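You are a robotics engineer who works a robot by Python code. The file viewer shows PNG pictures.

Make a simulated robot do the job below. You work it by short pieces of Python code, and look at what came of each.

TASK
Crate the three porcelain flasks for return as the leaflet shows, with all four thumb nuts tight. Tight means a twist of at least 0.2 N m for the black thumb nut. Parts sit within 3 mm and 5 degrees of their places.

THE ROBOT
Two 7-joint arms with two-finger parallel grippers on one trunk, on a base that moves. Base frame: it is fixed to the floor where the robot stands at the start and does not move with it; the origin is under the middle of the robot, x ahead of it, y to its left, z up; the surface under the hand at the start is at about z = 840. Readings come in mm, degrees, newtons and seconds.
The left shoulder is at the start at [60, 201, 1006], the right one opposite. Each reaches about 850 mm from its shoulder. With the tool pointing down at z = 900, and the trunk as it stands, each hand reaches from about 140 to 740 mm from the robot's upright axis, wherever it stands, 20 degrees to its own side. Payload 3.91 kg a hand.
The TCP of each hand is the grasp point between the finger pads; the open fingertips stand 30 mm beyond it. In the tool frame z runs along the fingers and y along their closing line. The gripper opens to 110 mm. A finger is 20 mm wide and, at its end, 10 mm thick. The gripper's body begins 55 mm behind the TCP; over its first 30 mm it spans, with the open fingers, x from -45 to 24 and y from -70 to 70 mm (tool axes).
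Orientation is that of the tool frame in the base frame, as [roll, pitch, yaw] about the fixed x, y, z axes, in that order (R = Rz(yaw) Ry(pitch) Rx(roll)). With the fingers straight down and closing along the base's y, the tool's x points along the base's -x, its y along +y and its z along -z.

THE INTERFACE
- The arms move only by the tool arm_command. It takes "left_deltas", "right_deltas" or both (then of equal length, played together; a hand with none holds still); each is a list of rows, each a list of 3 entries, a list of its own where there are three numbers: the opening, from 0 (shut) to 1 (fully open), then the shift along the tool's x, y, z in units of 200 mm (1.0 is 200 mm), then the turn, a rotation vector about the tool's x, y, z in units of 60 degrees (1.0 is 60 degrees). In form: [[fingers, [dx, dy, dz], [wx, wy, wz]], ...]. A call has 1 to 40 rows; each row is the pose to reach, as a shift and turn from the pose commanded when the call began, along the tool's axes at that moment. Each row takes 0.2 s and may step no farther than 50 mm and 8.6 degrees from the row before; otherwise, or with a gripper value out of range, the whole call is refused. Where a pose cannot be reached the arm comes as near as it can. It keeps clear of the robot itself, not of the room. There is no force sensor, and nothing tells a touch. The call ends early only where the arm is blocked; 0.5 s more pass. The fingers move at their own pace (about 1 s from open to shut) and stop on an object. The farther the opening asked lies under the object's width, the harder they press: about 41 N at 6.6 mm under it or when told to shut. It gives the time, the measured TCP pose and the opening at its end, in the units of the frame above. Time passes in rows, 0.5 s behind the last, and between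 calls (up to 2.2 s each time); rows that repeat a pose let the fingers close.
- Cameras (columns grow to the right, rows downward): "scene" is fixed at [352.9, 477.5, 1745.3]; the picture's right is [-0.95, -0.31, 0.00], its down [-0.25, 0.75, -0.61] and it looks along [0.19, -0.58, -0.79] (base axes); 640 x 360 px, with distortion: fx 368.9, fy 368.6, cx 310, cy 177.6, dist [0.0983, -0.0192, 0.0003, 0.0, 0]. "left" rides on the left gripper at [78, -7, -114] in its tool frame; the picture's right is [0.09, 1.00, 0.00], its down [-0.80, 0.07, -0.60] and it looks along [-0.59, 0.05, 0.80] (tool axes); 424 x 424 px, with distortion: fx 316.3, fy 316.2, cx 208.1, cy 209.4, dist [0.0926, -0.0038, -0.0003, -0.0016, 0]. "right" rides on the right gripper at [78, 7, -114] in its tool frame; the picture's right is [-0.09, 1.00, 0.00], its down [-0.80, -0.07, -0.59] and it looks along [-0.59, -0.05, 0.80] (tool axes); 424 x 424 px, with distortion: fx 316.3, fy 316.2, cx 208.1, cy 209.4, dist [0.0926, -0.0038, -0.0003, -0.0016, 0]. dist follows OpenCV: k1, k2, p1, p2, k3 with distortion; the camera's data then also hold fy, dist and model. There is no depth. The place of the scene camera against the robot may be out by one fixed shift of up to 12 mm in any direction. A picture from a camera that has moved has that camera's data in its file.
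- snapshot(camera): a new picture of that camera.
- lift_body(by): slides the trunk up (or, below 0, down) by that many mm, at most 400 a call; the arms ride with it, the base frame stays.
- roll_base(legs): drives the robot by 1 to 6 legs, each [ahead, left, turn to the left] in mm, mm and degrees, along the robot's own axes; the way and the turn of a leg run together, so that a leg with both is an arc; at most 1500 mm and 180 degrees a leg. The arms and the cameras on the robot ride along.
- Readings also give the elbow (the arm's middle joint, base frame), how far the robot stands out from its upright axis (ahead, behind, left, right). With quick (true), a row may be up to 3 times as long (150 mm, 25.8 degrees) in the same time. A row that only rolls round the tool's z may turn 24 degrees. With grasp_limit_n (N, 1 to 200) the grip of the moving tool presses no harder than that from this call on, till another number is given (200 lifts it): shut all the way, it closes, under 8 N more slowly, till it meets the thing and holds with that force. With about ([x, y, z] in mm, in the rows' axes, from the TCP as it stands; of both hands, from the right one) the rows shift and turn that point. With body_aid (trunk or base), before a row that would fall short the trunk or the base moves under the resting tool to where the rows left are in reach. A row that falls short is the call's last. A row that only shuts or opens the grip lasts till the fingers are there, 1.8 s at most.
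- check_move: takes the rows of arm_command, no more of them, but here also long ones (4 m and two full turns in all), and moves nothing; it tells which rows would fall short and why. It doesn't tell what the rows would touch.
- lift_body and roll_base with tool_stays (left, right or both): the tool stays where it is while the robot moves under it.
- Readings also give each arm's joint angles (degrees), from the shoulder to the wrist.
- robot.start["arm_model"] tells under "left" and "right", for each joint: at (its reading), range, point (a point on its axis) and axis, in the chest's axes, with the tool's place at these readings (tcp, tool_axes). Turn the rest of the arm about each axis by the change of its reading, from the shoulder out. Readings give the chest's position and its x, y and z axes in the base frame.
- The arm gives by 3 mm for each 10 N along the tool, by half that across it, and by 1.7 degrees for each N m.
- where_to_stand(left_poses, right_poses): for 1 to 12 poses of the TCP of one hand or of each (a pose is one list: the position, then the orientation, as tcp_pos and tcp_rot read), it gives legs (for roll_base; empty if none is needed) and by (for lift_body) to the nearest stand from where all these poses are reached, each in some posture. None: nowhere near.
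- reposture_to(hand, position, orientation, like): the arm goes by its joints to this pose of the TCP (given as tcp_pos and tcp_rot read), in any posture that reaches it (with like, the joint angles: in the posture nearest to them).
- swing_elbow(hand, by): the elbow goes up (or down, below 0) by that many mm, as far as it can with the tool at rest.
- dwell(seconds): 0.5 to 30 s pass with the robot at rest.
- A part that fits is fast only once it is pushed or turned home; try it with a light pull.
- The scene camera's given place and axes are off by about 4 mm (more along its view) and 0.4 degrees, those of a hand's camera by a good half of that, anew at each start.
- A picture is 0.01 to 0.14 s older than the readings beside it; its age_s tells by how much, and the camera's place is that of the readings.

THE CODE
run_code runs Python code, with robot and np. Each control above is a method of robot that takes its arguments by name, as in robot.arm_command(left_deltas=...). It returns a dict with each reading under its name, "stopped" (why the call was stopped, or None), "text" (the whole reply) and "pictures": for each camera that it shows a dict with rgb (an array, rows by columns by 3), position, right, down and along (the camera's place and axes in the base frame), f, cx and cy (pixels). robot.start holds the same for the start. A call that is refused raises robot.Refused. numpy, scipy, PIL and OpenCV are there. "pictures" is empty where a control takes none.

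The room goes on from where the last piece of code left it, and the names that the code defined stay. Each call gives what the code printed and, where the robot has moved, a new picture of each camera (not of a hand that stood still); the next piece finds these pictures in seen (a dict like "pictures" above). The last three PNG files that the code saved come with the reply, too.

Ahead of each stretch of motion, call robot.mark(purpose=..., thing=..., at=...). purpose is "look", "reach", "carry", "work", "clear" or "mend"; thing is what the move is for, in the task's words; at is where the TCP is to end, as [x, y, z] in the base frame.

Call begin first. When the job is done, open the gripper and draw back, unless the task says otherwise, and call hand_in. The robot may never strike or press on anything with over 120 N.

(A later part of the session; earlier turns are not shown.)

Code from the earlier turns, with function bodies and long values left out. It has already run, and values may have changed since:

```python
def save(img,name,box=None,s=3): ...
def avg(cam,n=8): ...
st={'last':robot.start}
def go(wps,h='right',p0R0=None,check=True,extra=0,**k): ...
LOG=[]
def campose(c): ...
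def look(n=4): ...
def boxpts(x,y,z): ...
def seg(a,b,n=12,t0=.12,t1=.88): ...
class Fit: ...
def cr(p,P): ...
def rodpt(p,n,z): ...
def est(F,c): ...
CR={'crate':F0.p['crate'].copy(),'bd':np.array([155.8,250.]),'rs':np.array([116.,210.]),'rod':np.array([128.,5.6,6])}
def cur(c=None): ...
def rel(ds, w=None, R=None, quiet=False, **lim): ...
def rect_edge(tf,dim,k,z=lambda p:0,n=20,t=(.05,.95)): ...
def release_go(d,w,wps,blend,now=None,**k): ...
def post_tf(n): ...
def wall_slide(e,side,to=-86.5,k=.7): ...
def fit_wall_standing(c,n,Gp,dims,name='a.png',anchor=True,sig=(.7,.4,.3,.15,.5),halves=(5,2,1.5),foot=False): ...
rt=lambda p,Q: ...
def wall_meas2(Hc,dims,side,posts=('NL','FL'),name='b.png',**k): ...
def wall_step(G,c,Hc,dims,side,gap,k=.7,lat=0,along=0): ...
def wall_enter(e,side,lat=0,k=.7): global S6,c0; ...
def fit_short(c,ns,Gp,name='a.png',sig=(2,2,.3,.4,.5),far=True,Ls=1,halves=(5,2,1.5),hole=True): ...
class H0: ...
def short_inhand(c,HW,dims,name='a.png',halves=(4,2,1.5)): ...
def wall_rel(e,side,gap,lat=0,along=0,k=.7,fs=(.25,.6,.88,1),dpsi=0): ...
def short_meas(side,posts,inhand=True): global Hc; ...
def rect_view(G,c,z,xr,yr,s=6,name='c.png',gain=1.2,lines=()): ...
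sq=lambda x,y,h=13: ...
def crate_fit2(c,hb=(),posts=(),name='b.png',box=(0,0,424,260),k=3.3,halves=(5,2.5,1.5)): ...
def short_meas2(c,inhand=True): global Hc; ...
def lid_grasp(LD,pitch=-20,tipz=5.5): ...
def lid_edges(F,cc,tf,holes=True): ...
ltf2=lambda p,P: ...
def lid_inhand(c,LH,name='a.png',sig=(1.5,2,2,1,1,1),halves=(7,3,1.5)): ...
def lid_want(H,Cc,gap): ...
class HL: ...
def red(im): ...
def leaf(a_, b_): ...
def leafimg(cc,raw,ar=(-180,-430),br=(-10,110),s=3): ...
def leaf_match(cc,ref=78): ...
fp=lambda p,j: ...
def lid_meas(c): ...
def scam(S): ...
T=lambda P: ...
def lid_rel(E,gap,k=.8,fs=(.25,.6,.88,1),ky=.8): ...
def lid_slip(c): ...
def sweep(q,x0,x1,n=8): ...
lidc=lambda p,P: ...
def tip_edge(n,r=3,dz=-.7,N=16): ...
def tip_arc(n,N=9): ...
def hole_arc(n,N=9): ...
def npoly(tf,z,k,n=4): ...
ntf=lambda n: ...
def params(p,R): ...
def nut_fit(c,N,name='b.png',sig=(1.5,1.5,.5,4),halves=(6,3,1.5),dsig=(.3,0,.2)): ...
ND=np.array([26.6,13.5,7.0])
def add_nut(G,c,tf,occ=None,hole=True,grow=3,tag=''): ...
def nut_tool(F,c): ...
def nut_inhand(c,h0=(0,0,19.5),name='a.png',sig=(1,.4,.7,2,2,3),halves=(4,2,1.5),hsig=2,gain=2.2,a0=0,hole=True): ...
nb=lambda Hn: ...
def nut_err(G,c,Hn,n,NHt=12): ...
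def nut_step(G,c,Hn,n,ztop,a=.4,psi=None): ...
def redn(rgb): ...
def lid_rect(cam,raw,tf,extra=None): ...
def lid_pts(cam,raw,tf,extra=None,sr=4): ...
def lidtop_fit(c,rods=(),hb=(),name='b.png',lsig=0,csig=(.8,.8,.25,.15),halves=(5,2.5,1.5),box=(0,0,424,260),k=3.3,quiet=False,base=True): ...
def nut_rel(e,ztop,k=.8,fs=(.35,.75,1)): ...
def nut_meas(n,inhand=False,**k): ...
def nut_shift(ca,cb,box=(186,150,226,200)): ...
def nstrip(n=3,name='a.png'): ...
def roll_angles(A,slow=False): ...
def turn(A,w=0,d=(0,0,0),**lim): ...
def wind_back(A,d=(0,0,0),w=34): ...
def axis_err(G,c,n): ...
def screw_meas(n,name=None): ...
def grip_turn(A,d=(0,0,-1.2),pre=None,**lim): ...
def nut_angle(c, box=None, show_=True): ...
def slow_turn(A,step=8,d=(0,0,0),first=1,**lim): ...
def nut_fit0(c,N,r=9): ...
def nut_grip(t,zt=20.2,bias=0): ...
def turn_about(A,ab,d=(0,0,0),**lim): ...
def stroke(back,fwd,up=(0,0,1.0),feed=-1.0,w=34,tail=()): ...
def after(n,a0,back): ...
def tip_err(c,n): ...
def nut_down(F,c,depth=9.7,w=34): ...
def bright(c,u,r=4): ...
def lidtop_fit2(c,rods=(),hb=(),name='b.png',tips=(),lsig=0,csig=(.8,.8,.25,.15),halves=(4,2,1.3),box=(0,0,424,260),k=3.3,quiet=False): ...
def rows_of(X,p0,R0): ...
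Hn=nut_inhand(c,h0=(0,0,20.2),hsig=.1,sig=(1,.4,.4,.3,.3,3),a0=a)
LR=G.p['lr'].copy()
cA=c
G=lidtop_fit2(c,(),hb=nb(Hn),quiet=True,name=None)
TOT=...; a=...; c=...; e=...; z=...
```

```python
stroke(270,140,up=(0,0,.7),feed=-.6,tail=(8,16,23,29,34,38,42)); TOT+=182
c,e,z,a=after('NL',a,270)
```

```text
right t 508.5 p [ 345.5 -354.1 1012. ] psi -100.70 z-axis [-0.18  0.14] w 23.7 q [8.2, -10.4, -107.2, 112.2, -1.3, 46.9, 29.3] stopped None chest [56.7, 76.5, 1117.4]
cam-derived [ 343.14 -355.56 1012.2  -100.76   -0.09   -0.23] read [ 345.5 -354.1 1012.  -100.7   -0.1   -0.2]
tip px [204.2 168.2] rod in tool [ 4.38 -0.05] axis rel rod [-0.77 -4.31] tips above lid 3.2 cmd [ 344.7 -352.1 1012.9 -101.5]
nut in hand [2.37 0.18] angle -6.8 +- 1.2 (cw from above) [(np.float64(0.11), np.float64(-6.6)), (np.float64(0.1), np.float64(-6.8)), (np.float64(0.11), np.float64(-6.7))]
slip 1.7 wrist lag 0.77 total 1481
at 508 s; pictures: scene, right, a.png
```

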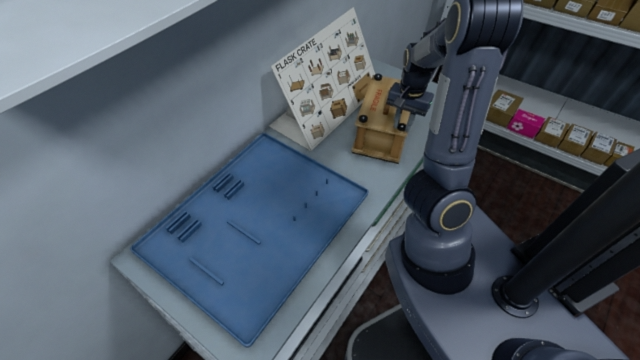

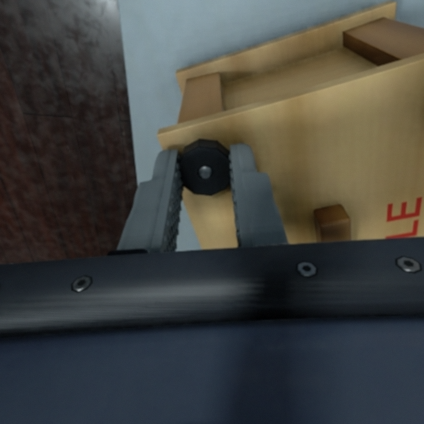

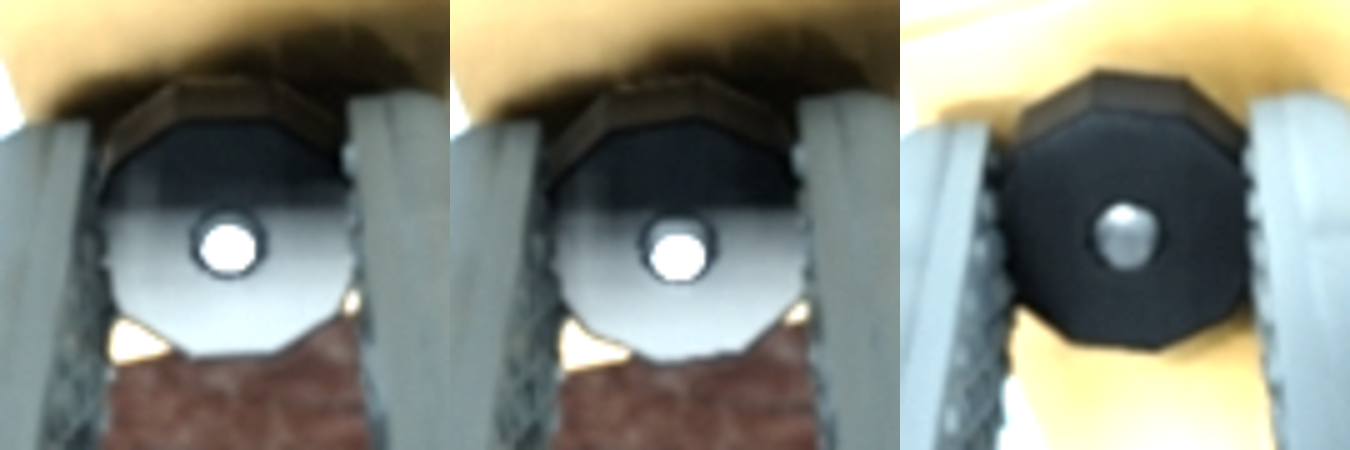

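```python
slow_turn(5,step=2.5,first=0); TOT+=5
c,e,z,a=after('NL',a,0); l0=.5*(params(*campose(c))[3]+params(*c['tcp'])[3])
if l0-st['cmd'][3]>.7:
    robot.mark(purpose='clear',thing='fourth thumb nut',at=[345,-352,1060])
    rel([[0,0,0]],w=36); c=look(8); print('spring-back %.2f'%(l0-.5*(params(*campose(c))[3]+params(*c['tcp'])[3])))
```

```text
right t 509.2 p [ 345.9 -354.  1012. ] psi -105.60 z-axis [-0.26  0.18] w 24.1 q [7.4, -9.8, -108.3, 112.2, -0.6, 46.9, 33.7] stopped None chest [56.8, 76.3, 1117.3]
cam-derived [ 345.41 -354.65 1011.92 -105.58   -0.02   -0.31] read [ 345.9 -354.  1012.  -105.6   -0.1   -0.3]
tip px [204.1 167.5] rod in tool [ 4.83 -0.08] axis rel rod [-1.22 -4.67] tips above lid 3.1 cmd [ 344.7 -352.1 1012.9 -106.5]
nut in hand [2.65 0.18] angle -9.4 +- 1.1 (cw from above) [(np.float64(0.21), np.float64(-9.5)), (np.float64(0.08), np.float64(-9.4)), (np.float64(0.09), np.float64(-8.8))]
slip 2.7 wrist lag 0.91 total 1486
right t 510.6 p [ 345.9 -355.2 1012.8] psi -106.60 z-axis [-0.26  0.18] w 36.0 q [7.2, -9.9, -108.6, 112.2, -0.5, 46.9, 34.5] stopped None chest [57.0, 76.4, 1117.4]
cam-derived [ 344.77 -355.45 1011.99 -106.43    0.04   -0.28] read [ 345.9 -355.2 1012.8 -106.6   -0.1   -0.3]
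spring-back 0.92
at 511 s; pictures: scene, right, a.png
```

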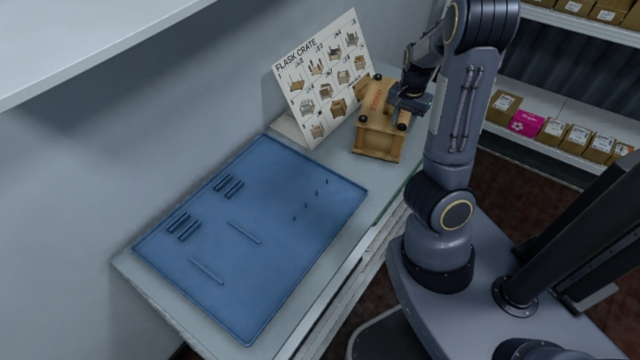

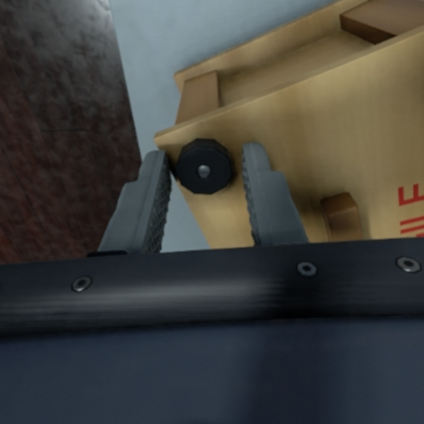

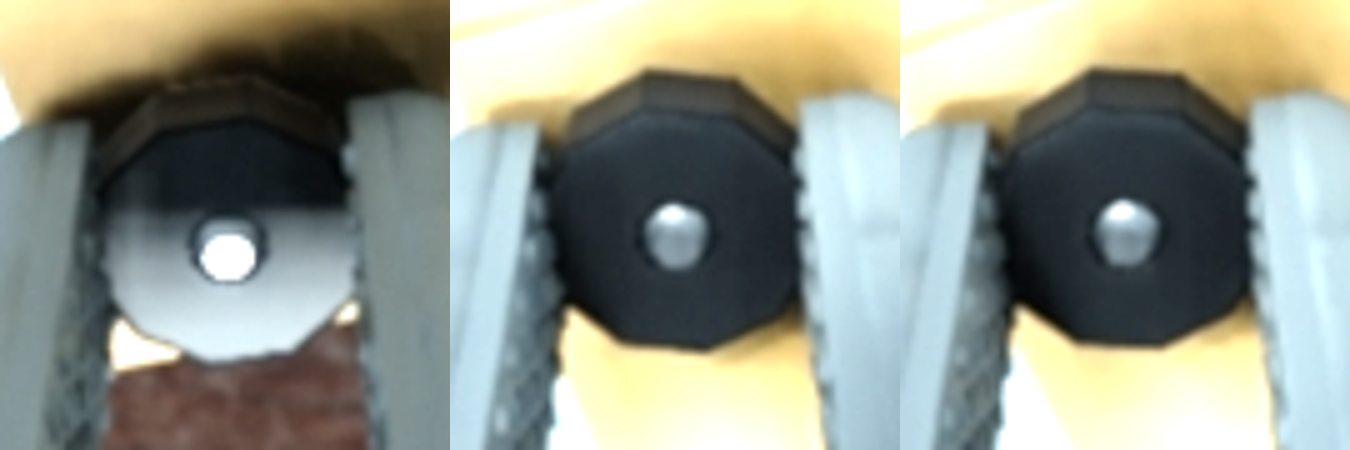

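```python
DONE=['FL','NR','FR','NL']
x=params(*cur()); rp=rodpt(CR,'FL',128); print(rp)
robot.mark(purpose='reach',thing='first thumb nut',at=[float(a) for a in (rp+[0,0,20]).round()])
go([[x[0],x[1],1055,x[3],0,0,36],[rp[0],rp[1],1055,-104,0,0,38],[rp[0],rp[1],1036,-104,0,0,38]],p0R0=cur(),blend=[22,16],v=30,extra=1)
c=look(8); NF=np.array([rp[0],rp[1],990.9,0])
best=None
for a0 in (0,12,24):
    F=Fit(); F.view(c,.8,.05); F.par('nd',ND,(.3,0,.01)); F.par('n',[*NF[:3],a0],(2,2,.3,12)); add_nut(F,c,ntf('n'),hole=False); F.solve((6,3,2,1.5))
    r_=np.concatenate([e['r']-np.mean(e['r']) for e in F.E if len(e['k'])>2]); s=np.sqrt(np.mean(r_**2))
    if best is None or s<best[0]: best=(s,F)
F=best[1]; F.report(['n','nd'],edges=True); F.draw(c,'b.png',(150,100,260,200),8,1.5); t,a=nut_tool(F,c)
```

```text
[ 461.81 -353.41  992.83]
right t 512.5 p [ 463.  -353.3 1036.8] psi -103.90 z-axis [0.22 0.05] w 37.9 q [-14.4, -14.1, -107.2, 100.4, -13.8, 55.7, 59.3] stopped None chest [57.2, 76.4, 1117.4]
cam-derived [ 462.05 -352.32 1036.08 -103.9    -0.08    0.08] read [ 463.  -353.3 1036.8 -103.9   -0.1    0.2]
n [ 461.47 -353.12  990.92    1.86] +- [0.77 0.82 0.3  2.4 ]
nd [26.71 13.5   7.  ] +- [0.16 0.   0.01]
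00[4]0.26 01[4]-0.11 02[2]-0.08 03[4]-0.28 04[4]0.15 05[4]0.18 06[4]-0.11 07[4]-0.17 08[4]-0.07 09[4]0.04
nut top in tool [-0.96 -0.5  45.04] flat angle 15.8
at 513 s; pictures: scene, right, b.png
```

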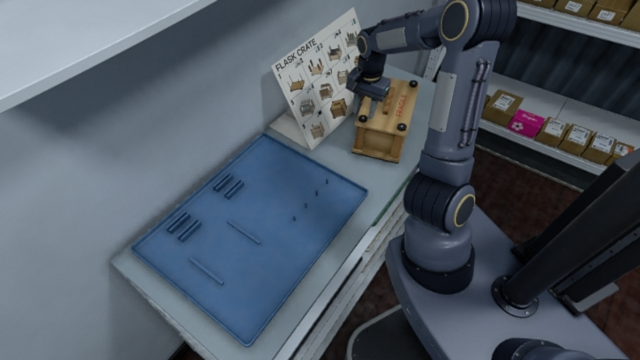

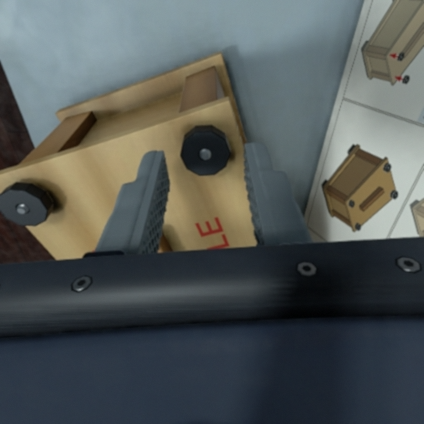

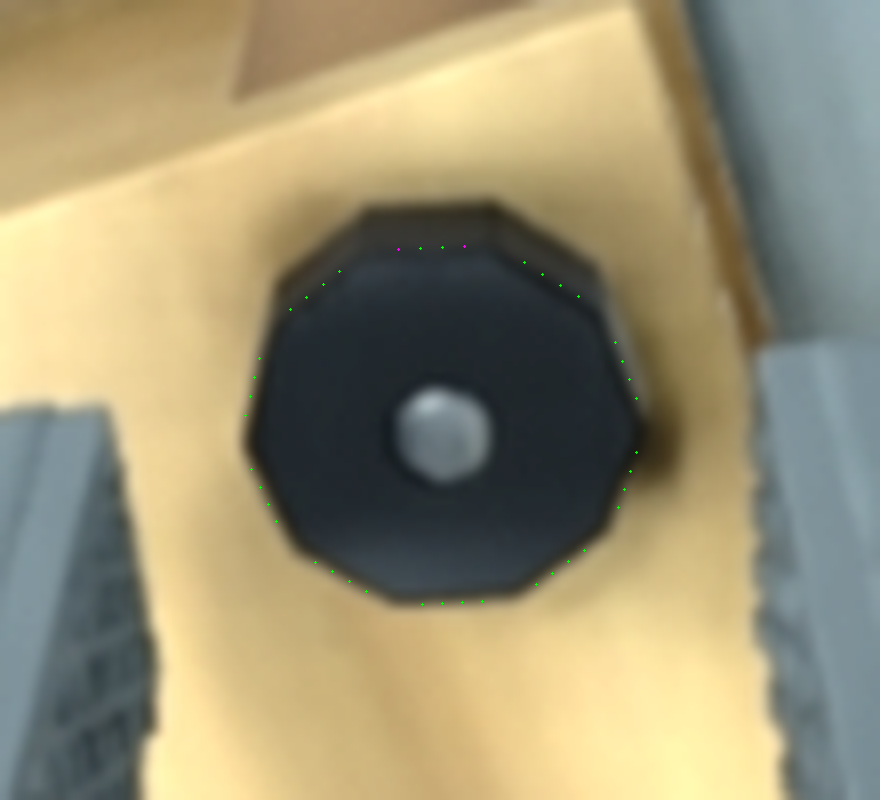

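```python
R=est(F,c)[1]; d=R@np.array([t[0]*.7,t[1]*.7,t[2]-22.3])
rel([d*[.6,.6,.25],d*[1,1,.6],d*[1,1,.88],d],w=[37,35,33,32]); st['cmd'][:3]+=d
c=look(6); z=.5*(campose(c)[0][2]+c['tcp'][0][2]); print('tips above lid',z-1008.9); a=nut_angle(c); l_free=.5*(params(*campose(c))[3]+params(*c['tcp'])[3])-st['cmd'][3]; print('free lag',l_free)
if 1.8<z-1008.9<7:
    robot.mark(purpose='work',thing='first thumb nut',at=[462,-353,1013])
    slow_turn(12,step=3,first=1)
    c,e,z,a=after('FL',a,0)
```

```text
right t 513.9 p [ 462.2 -353.7 1013.1] psi -103.90 z-axis [ 0.12 -0.34] w 31.9 q [-19.0, -17.2, -110.5, 102.0, -18.2, 52.2, 62.6] stopped None chest [57.2, 76.3, 1117.4]
cam-derived [ 458.61 -353.73 1012.99 -103.92    0.37    0.18] read [ 462.2 -353.7 1013.1 -103.9    0.3    0.2]
tips above lid 4.1432003432199735
nut in hand [2.18 0.3 ] angle -16.8 +- 1.0 (cw from above) [(np.float64(0.26), np.float64(-16.3)), (np.float64(0.08), np.float64(-16.8)), (np.float64(0.3), np.float64(-16.2))]
free lag 0.08922153414521006
right t 515.7 p [ 462.6 -353.3 1016. ] psi -115.00 z-axis [ 0.45 -0.21] w 24.6 q [-20.1, -15.9, -112.7, 102.1, -15.8, 51.7, 71.9] stopped None chest [57.2, 76.3, 1117.4]
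cam-derived [ 461.27 -352.67 1013.79 -115.13    0.04    0.53] read [ 462.6 -353.3 1016.  -115.    -0.     0.5]
tip px [204.1 169.7] rod in tool [ 2.01 -0.36] axis rel rod [-0.52 -1.97] tips above lid 6.0 cmd [ 461.4 -354.  1013.3 -116. ]
nut in hand [1.65 0.27] angle 12.1 +- 1.1 (cw from above) [(np.float64(0.07), np.float64(11.9)), (np.float64(0.07), np.float64(12.0)), (np.float64(0.07), np.float64(12.1))]
slip 7.1 wrist lag 0.94 total 1486
at 516 s; pictures: scene, right, b.png, a.png
```

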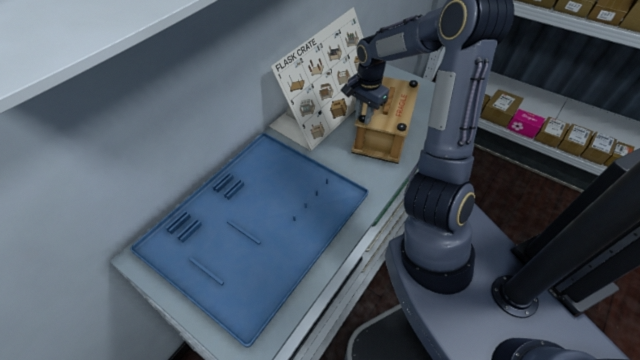

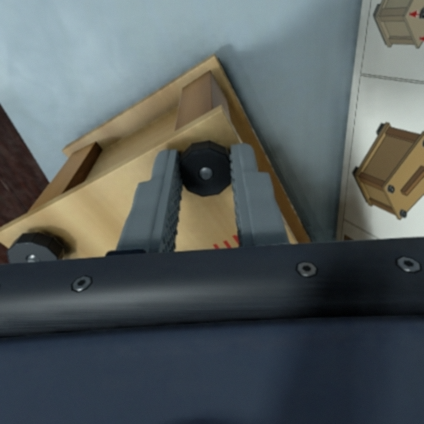

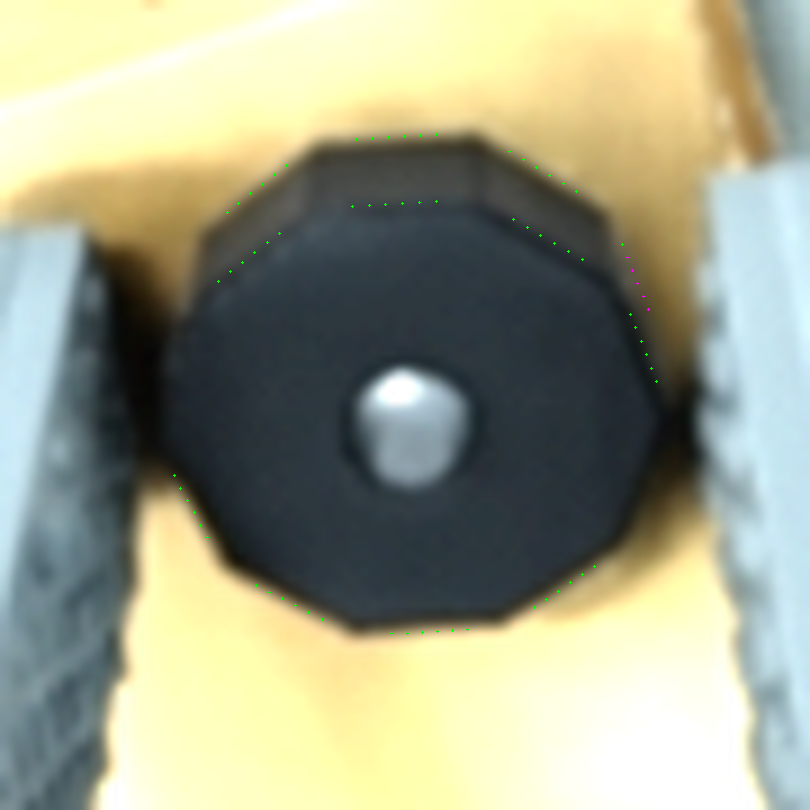

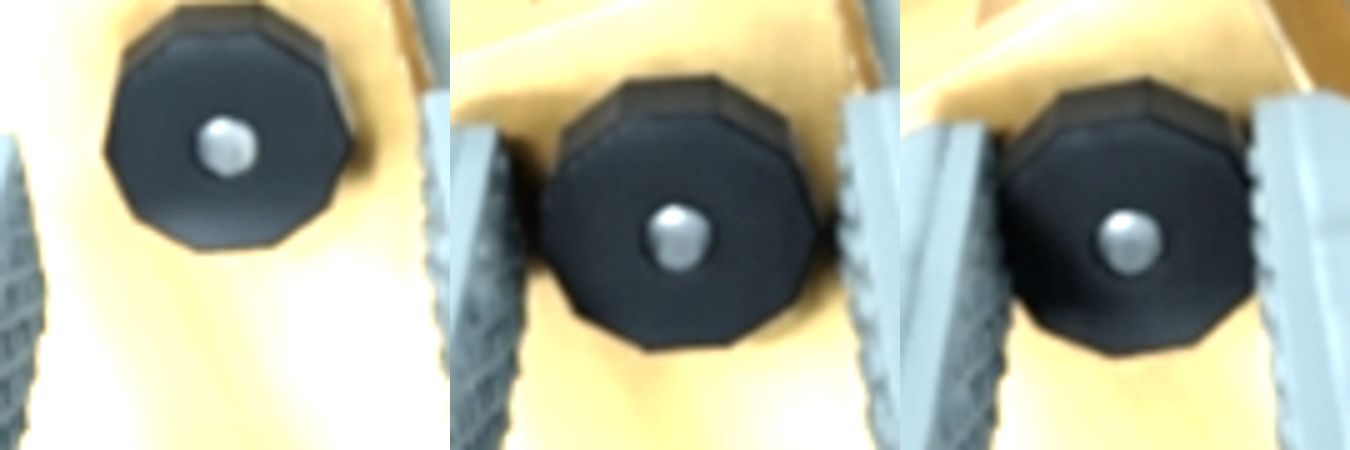

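```python
robot.mark(purpose='clear',thing='crate',at=[385,-405,1165])
release_go([0,0,0],40,[[0,0,1065],[385,-405,1165,-105,-8,0,80]],[25],v=36)
c=look(12); S=avg('scene',12); save(c['rgb'],'a.png',(0,0,424,260),3); save(S['rgb'],'b.png',(330,50,450,180),7)
G=lidtop_fit2(c,(),name='c.png',lsig=(.5,.5,.5,.2),csig=(1.5,1.5,.3,.5),halves=(5,2.5,1.3))
```

```text
right t 518.0 p [ 383.5 -405.  1166.4] psi -106.00 z-axis [2.16 7.88] w 80.2 q [6.2, -11.8, -106.4, 79.4, 1.7, 85.6, 35.9] stopped None chest [57.0, 76.3, 1117.5]
cam-derived [ 383.63 -405.03 1166.27 -105.91   -8.2    -0.18] read [ 383.5 -405.  1166.4 -106.    -8.2   -0.1]
crate [ 403.03 -457.99  864.83   -0.34] +- [0.83 0.82 0.29 0.2 ]
lr [  1.1   -1.02 113.99   0.18] +- [0.48 0.48 0.44 0.19]
0e0[27]0.07 0e1[33]-0.10 0e2[40]0.07
points [[0.0, -0.1], [0.0, -0.1], [-0.1, -0.0], [-0.0, -0.1], [-0.1, -0.0], [-0.1, -0.1]]
at 518 s; pictures: scene, right, a.png, b.png, c.png
```

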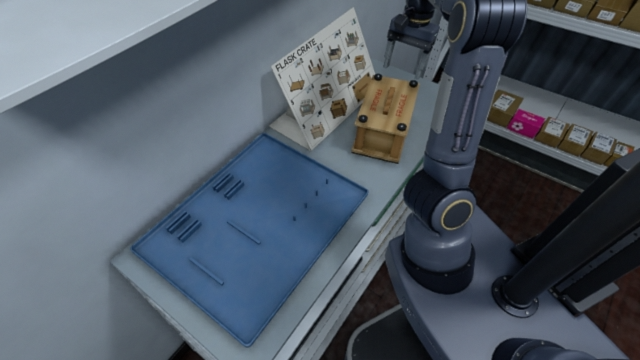

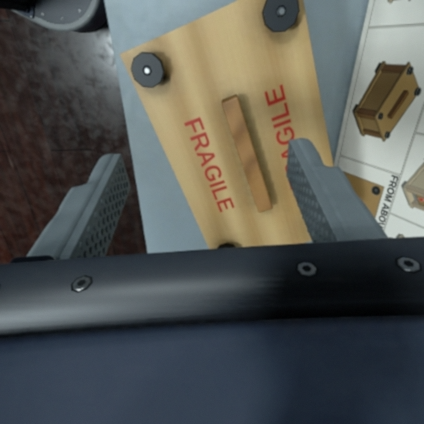

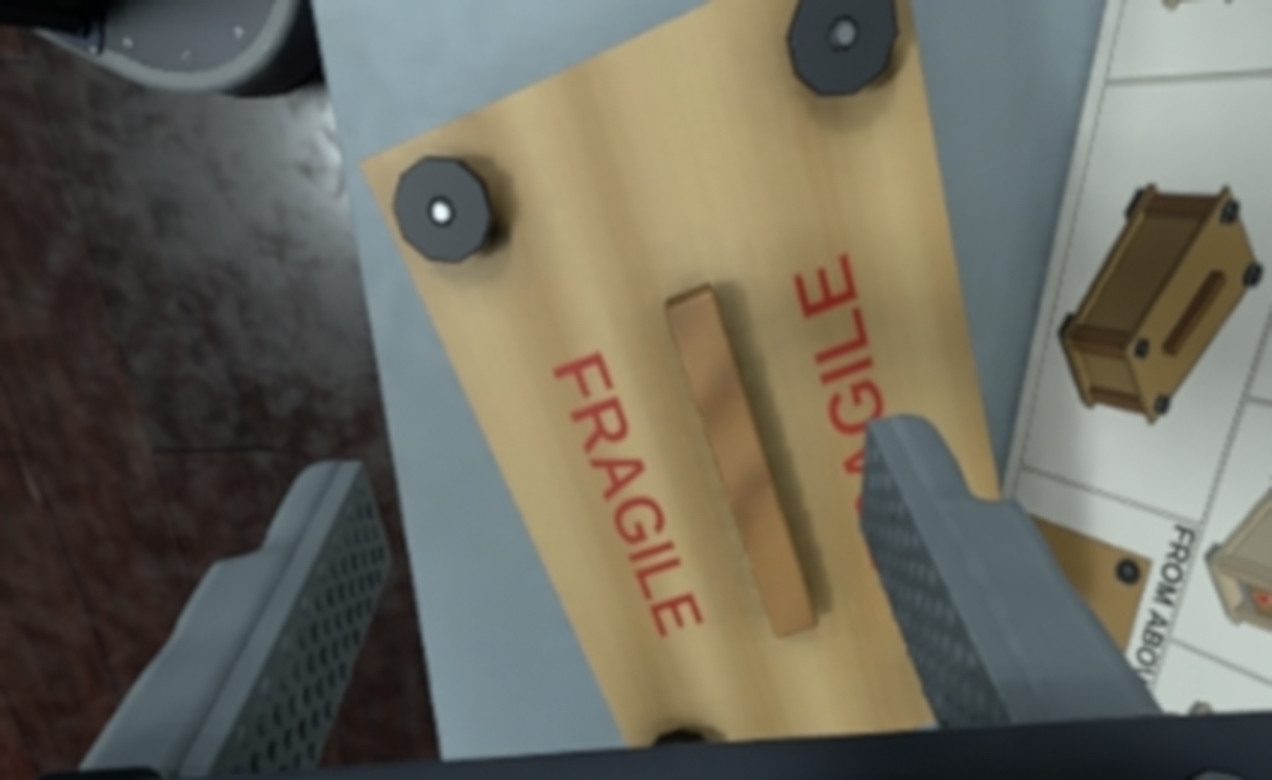

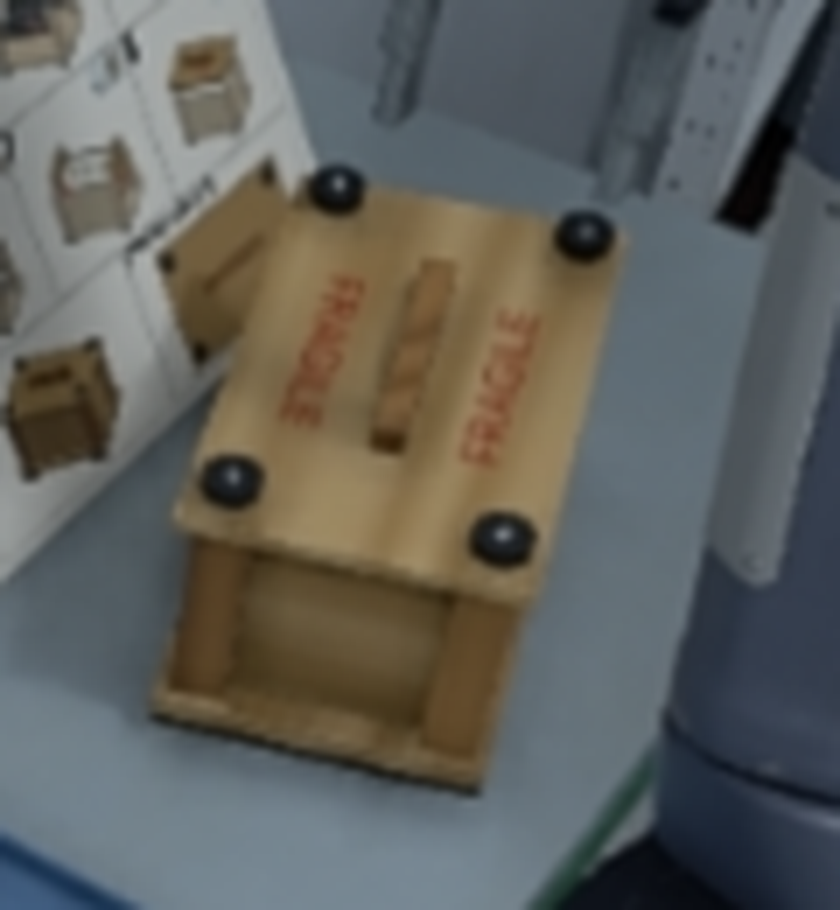

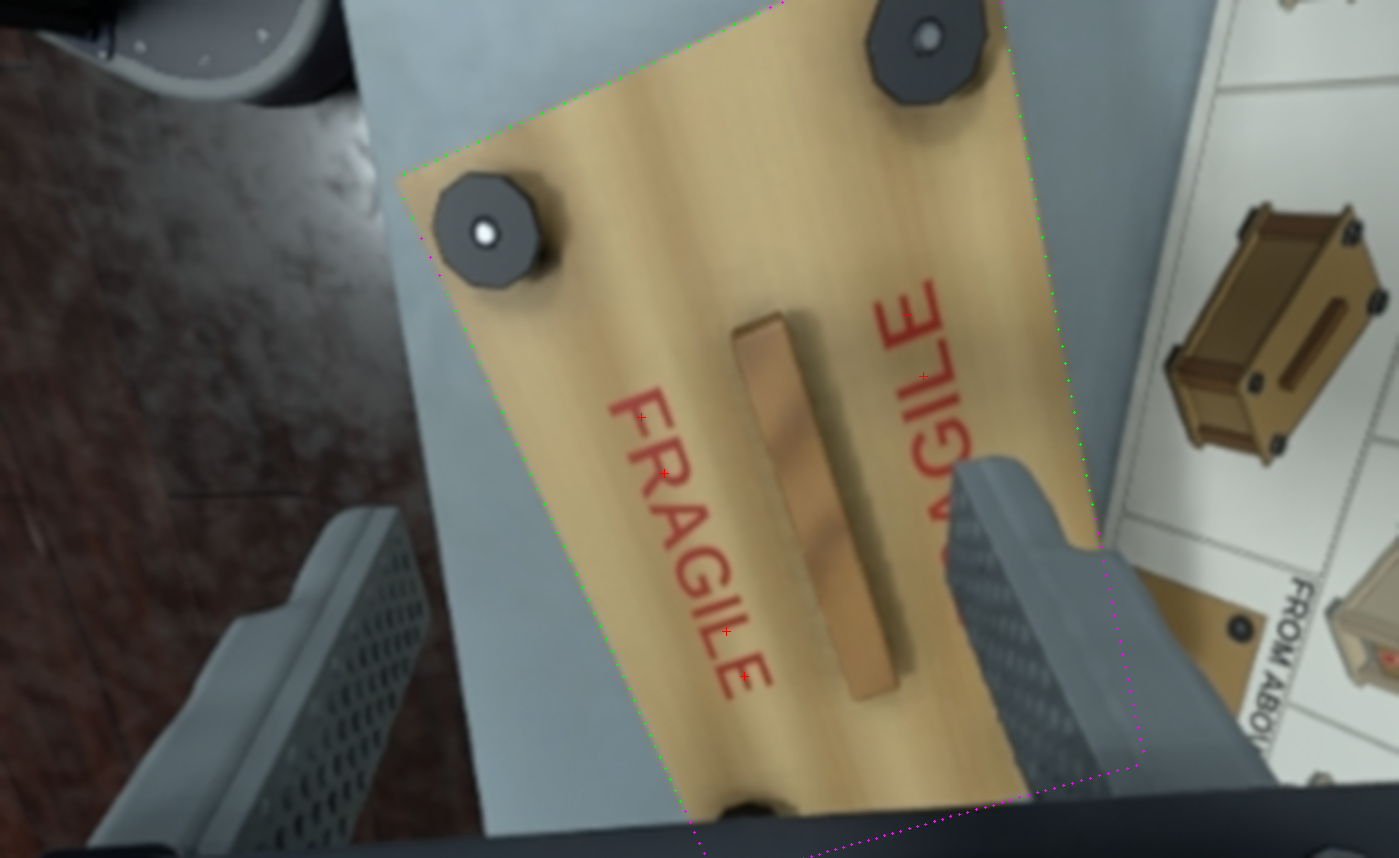

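```python
CR['crate']=np.array([403.0,-457.9,864.83,-.4])
for i in range(len(LOG)-8,len(LOG)): print(i,params(*LOG[i]['tcp']).round(),LOG[i]['w'])
F=Fit()
for n,v in CR.items(): F.par(n,v,0)
F.par('crate',CR['crate'],[1,1,.3,.3]); F.par('lr',LR,[.5,.5,.1,.2]); F.par('ld',[250,156,210,116],0); F.par('qNL',[-.3,.3,-3],[.6,.6,3]); F.par('qFL',[0,.3,1],[.6,.6,3])
views=[cc for cc in LOG[-8:] if cc['tcp'][0][2]<1040 and -108<params(*cc['tcp'])[3]<-98]
lidocc=lambda p:[lidc(p,boxpts((-125,125),(-78,78),(0,-8)))]
for cc in views:
    F.view(cc,.8,.05)
    F.edge(cc,lambda p,c_:cr(p,seg([-78,125,0],[78,125,0],40,.03,.97)),tag='board',occ=lidocc)
    for k_ in (0,2): F.edge(cc,rect_edge(lidc,'ld',k_,n=50,t=(.02,.98)),tag='e%d'%k_)
    for n in ('NL','FL'):
        tf=post_tf(n)
        F.edge(cc,(lambda tf:lambda p,c_:tf(p,seg([-13,13,-106],[13,13,-106],14,.1,.9)))(tf),tag=n+'foot',occ=lidocc)
        for sx in (-1,1): F.edge(cc,(lambda tf,sx:lambda p,c_:tf(p,seg([13*sx,13,-106],[13*sx,13,-20],14,.08,.95)))(tf,sx),tag=n+'v',occ=lidocc)
F.solve((4,2,1.3)); F.report(['crate','qNL','qFL'],edges=True); F.draw(views[1],'a.png',(160,40,260,130),10,1.3)
```

```text
170 [ 346. -354. 1012. -190.    0.    0.] 23.6
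171 [ 346. -354. 1012. -101.   -0.   -0.] 23.7
172 [ 346. -354. 1012. -106.   -0.   -0.] 24.1
173 [ 346. -355. 1013. -107.   -0.   -0.] 36.0
174 [ 463. -353. 1037. -104.   -0.    0.] 37.9
175 [ 462. -354. 1013. -104.    0.    0.] 31.9
176 [ 463. -353. 1016. -115.   -0.    1.] 24.6
177 [ 384. -405. 1166. -106.   -8.   -0.] 80.2
crate [ 401.95 -458.19  864.65   -0.19] +- [0.45 0.35 0.24 0.06]
qNL [-0.17  0.25 -2.9 ] +- [0.32 0.09 0.2 ]
qFL [-0.03  0.2   0.97] +- [0.33 0.08 0.18]
0board[40]0.05 0e2[7]-0.03 0NLfoot[14]0.06 0NLv[14]0.16 0NLv[13]-0.14 0FLfoot[14]-0.01 0FLv[13]0.07 0FLv[8]-0.10 1board[33]0.04 1e2[7]0.01 1NLfoot[14]0.13 1NLv[14]0.13 1NLv[13]-0.02 1FLfoot[11]-0.03 1FLv[13]0.08 1FLv[2]-0.13 2board[32]0.05 2e2[10]0.01 2NLfoot[14]-0.02 2NLv[14]0.09 2NLv[11]-0.08 2FLfoot[8]0.06 2FLv[13]-0.00 3board[39]-0.04 3e0[4]0.04 3e2[6]-0.01 3NLfoot[14]0.02 3NLv[13]0.04 3NLv[12]0.02 3FLfoot[14]0.10 3FLv[10]0.17 3FLv[10]0.01 4board[39]-0.11 4e0[2]-0.12 4e2[2]0.06 4NLfoot[14]-0.09 4NLv[14]-0.06 4NLv[13]-0.05 4FLfoot[14]0.04 4FLv[10]0.11 4FLv[11]-0.15
at 518 s; pictures: a.png
```

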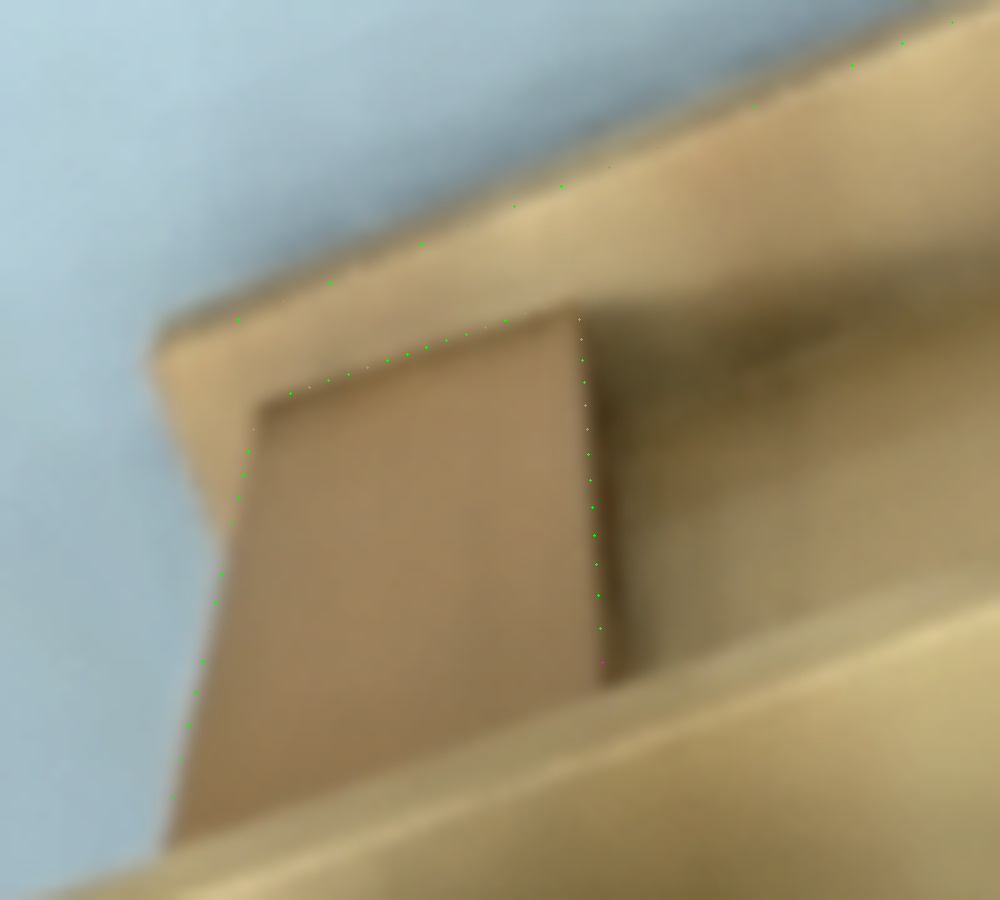

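Request:
hand_in()

```text
Handed in.
```

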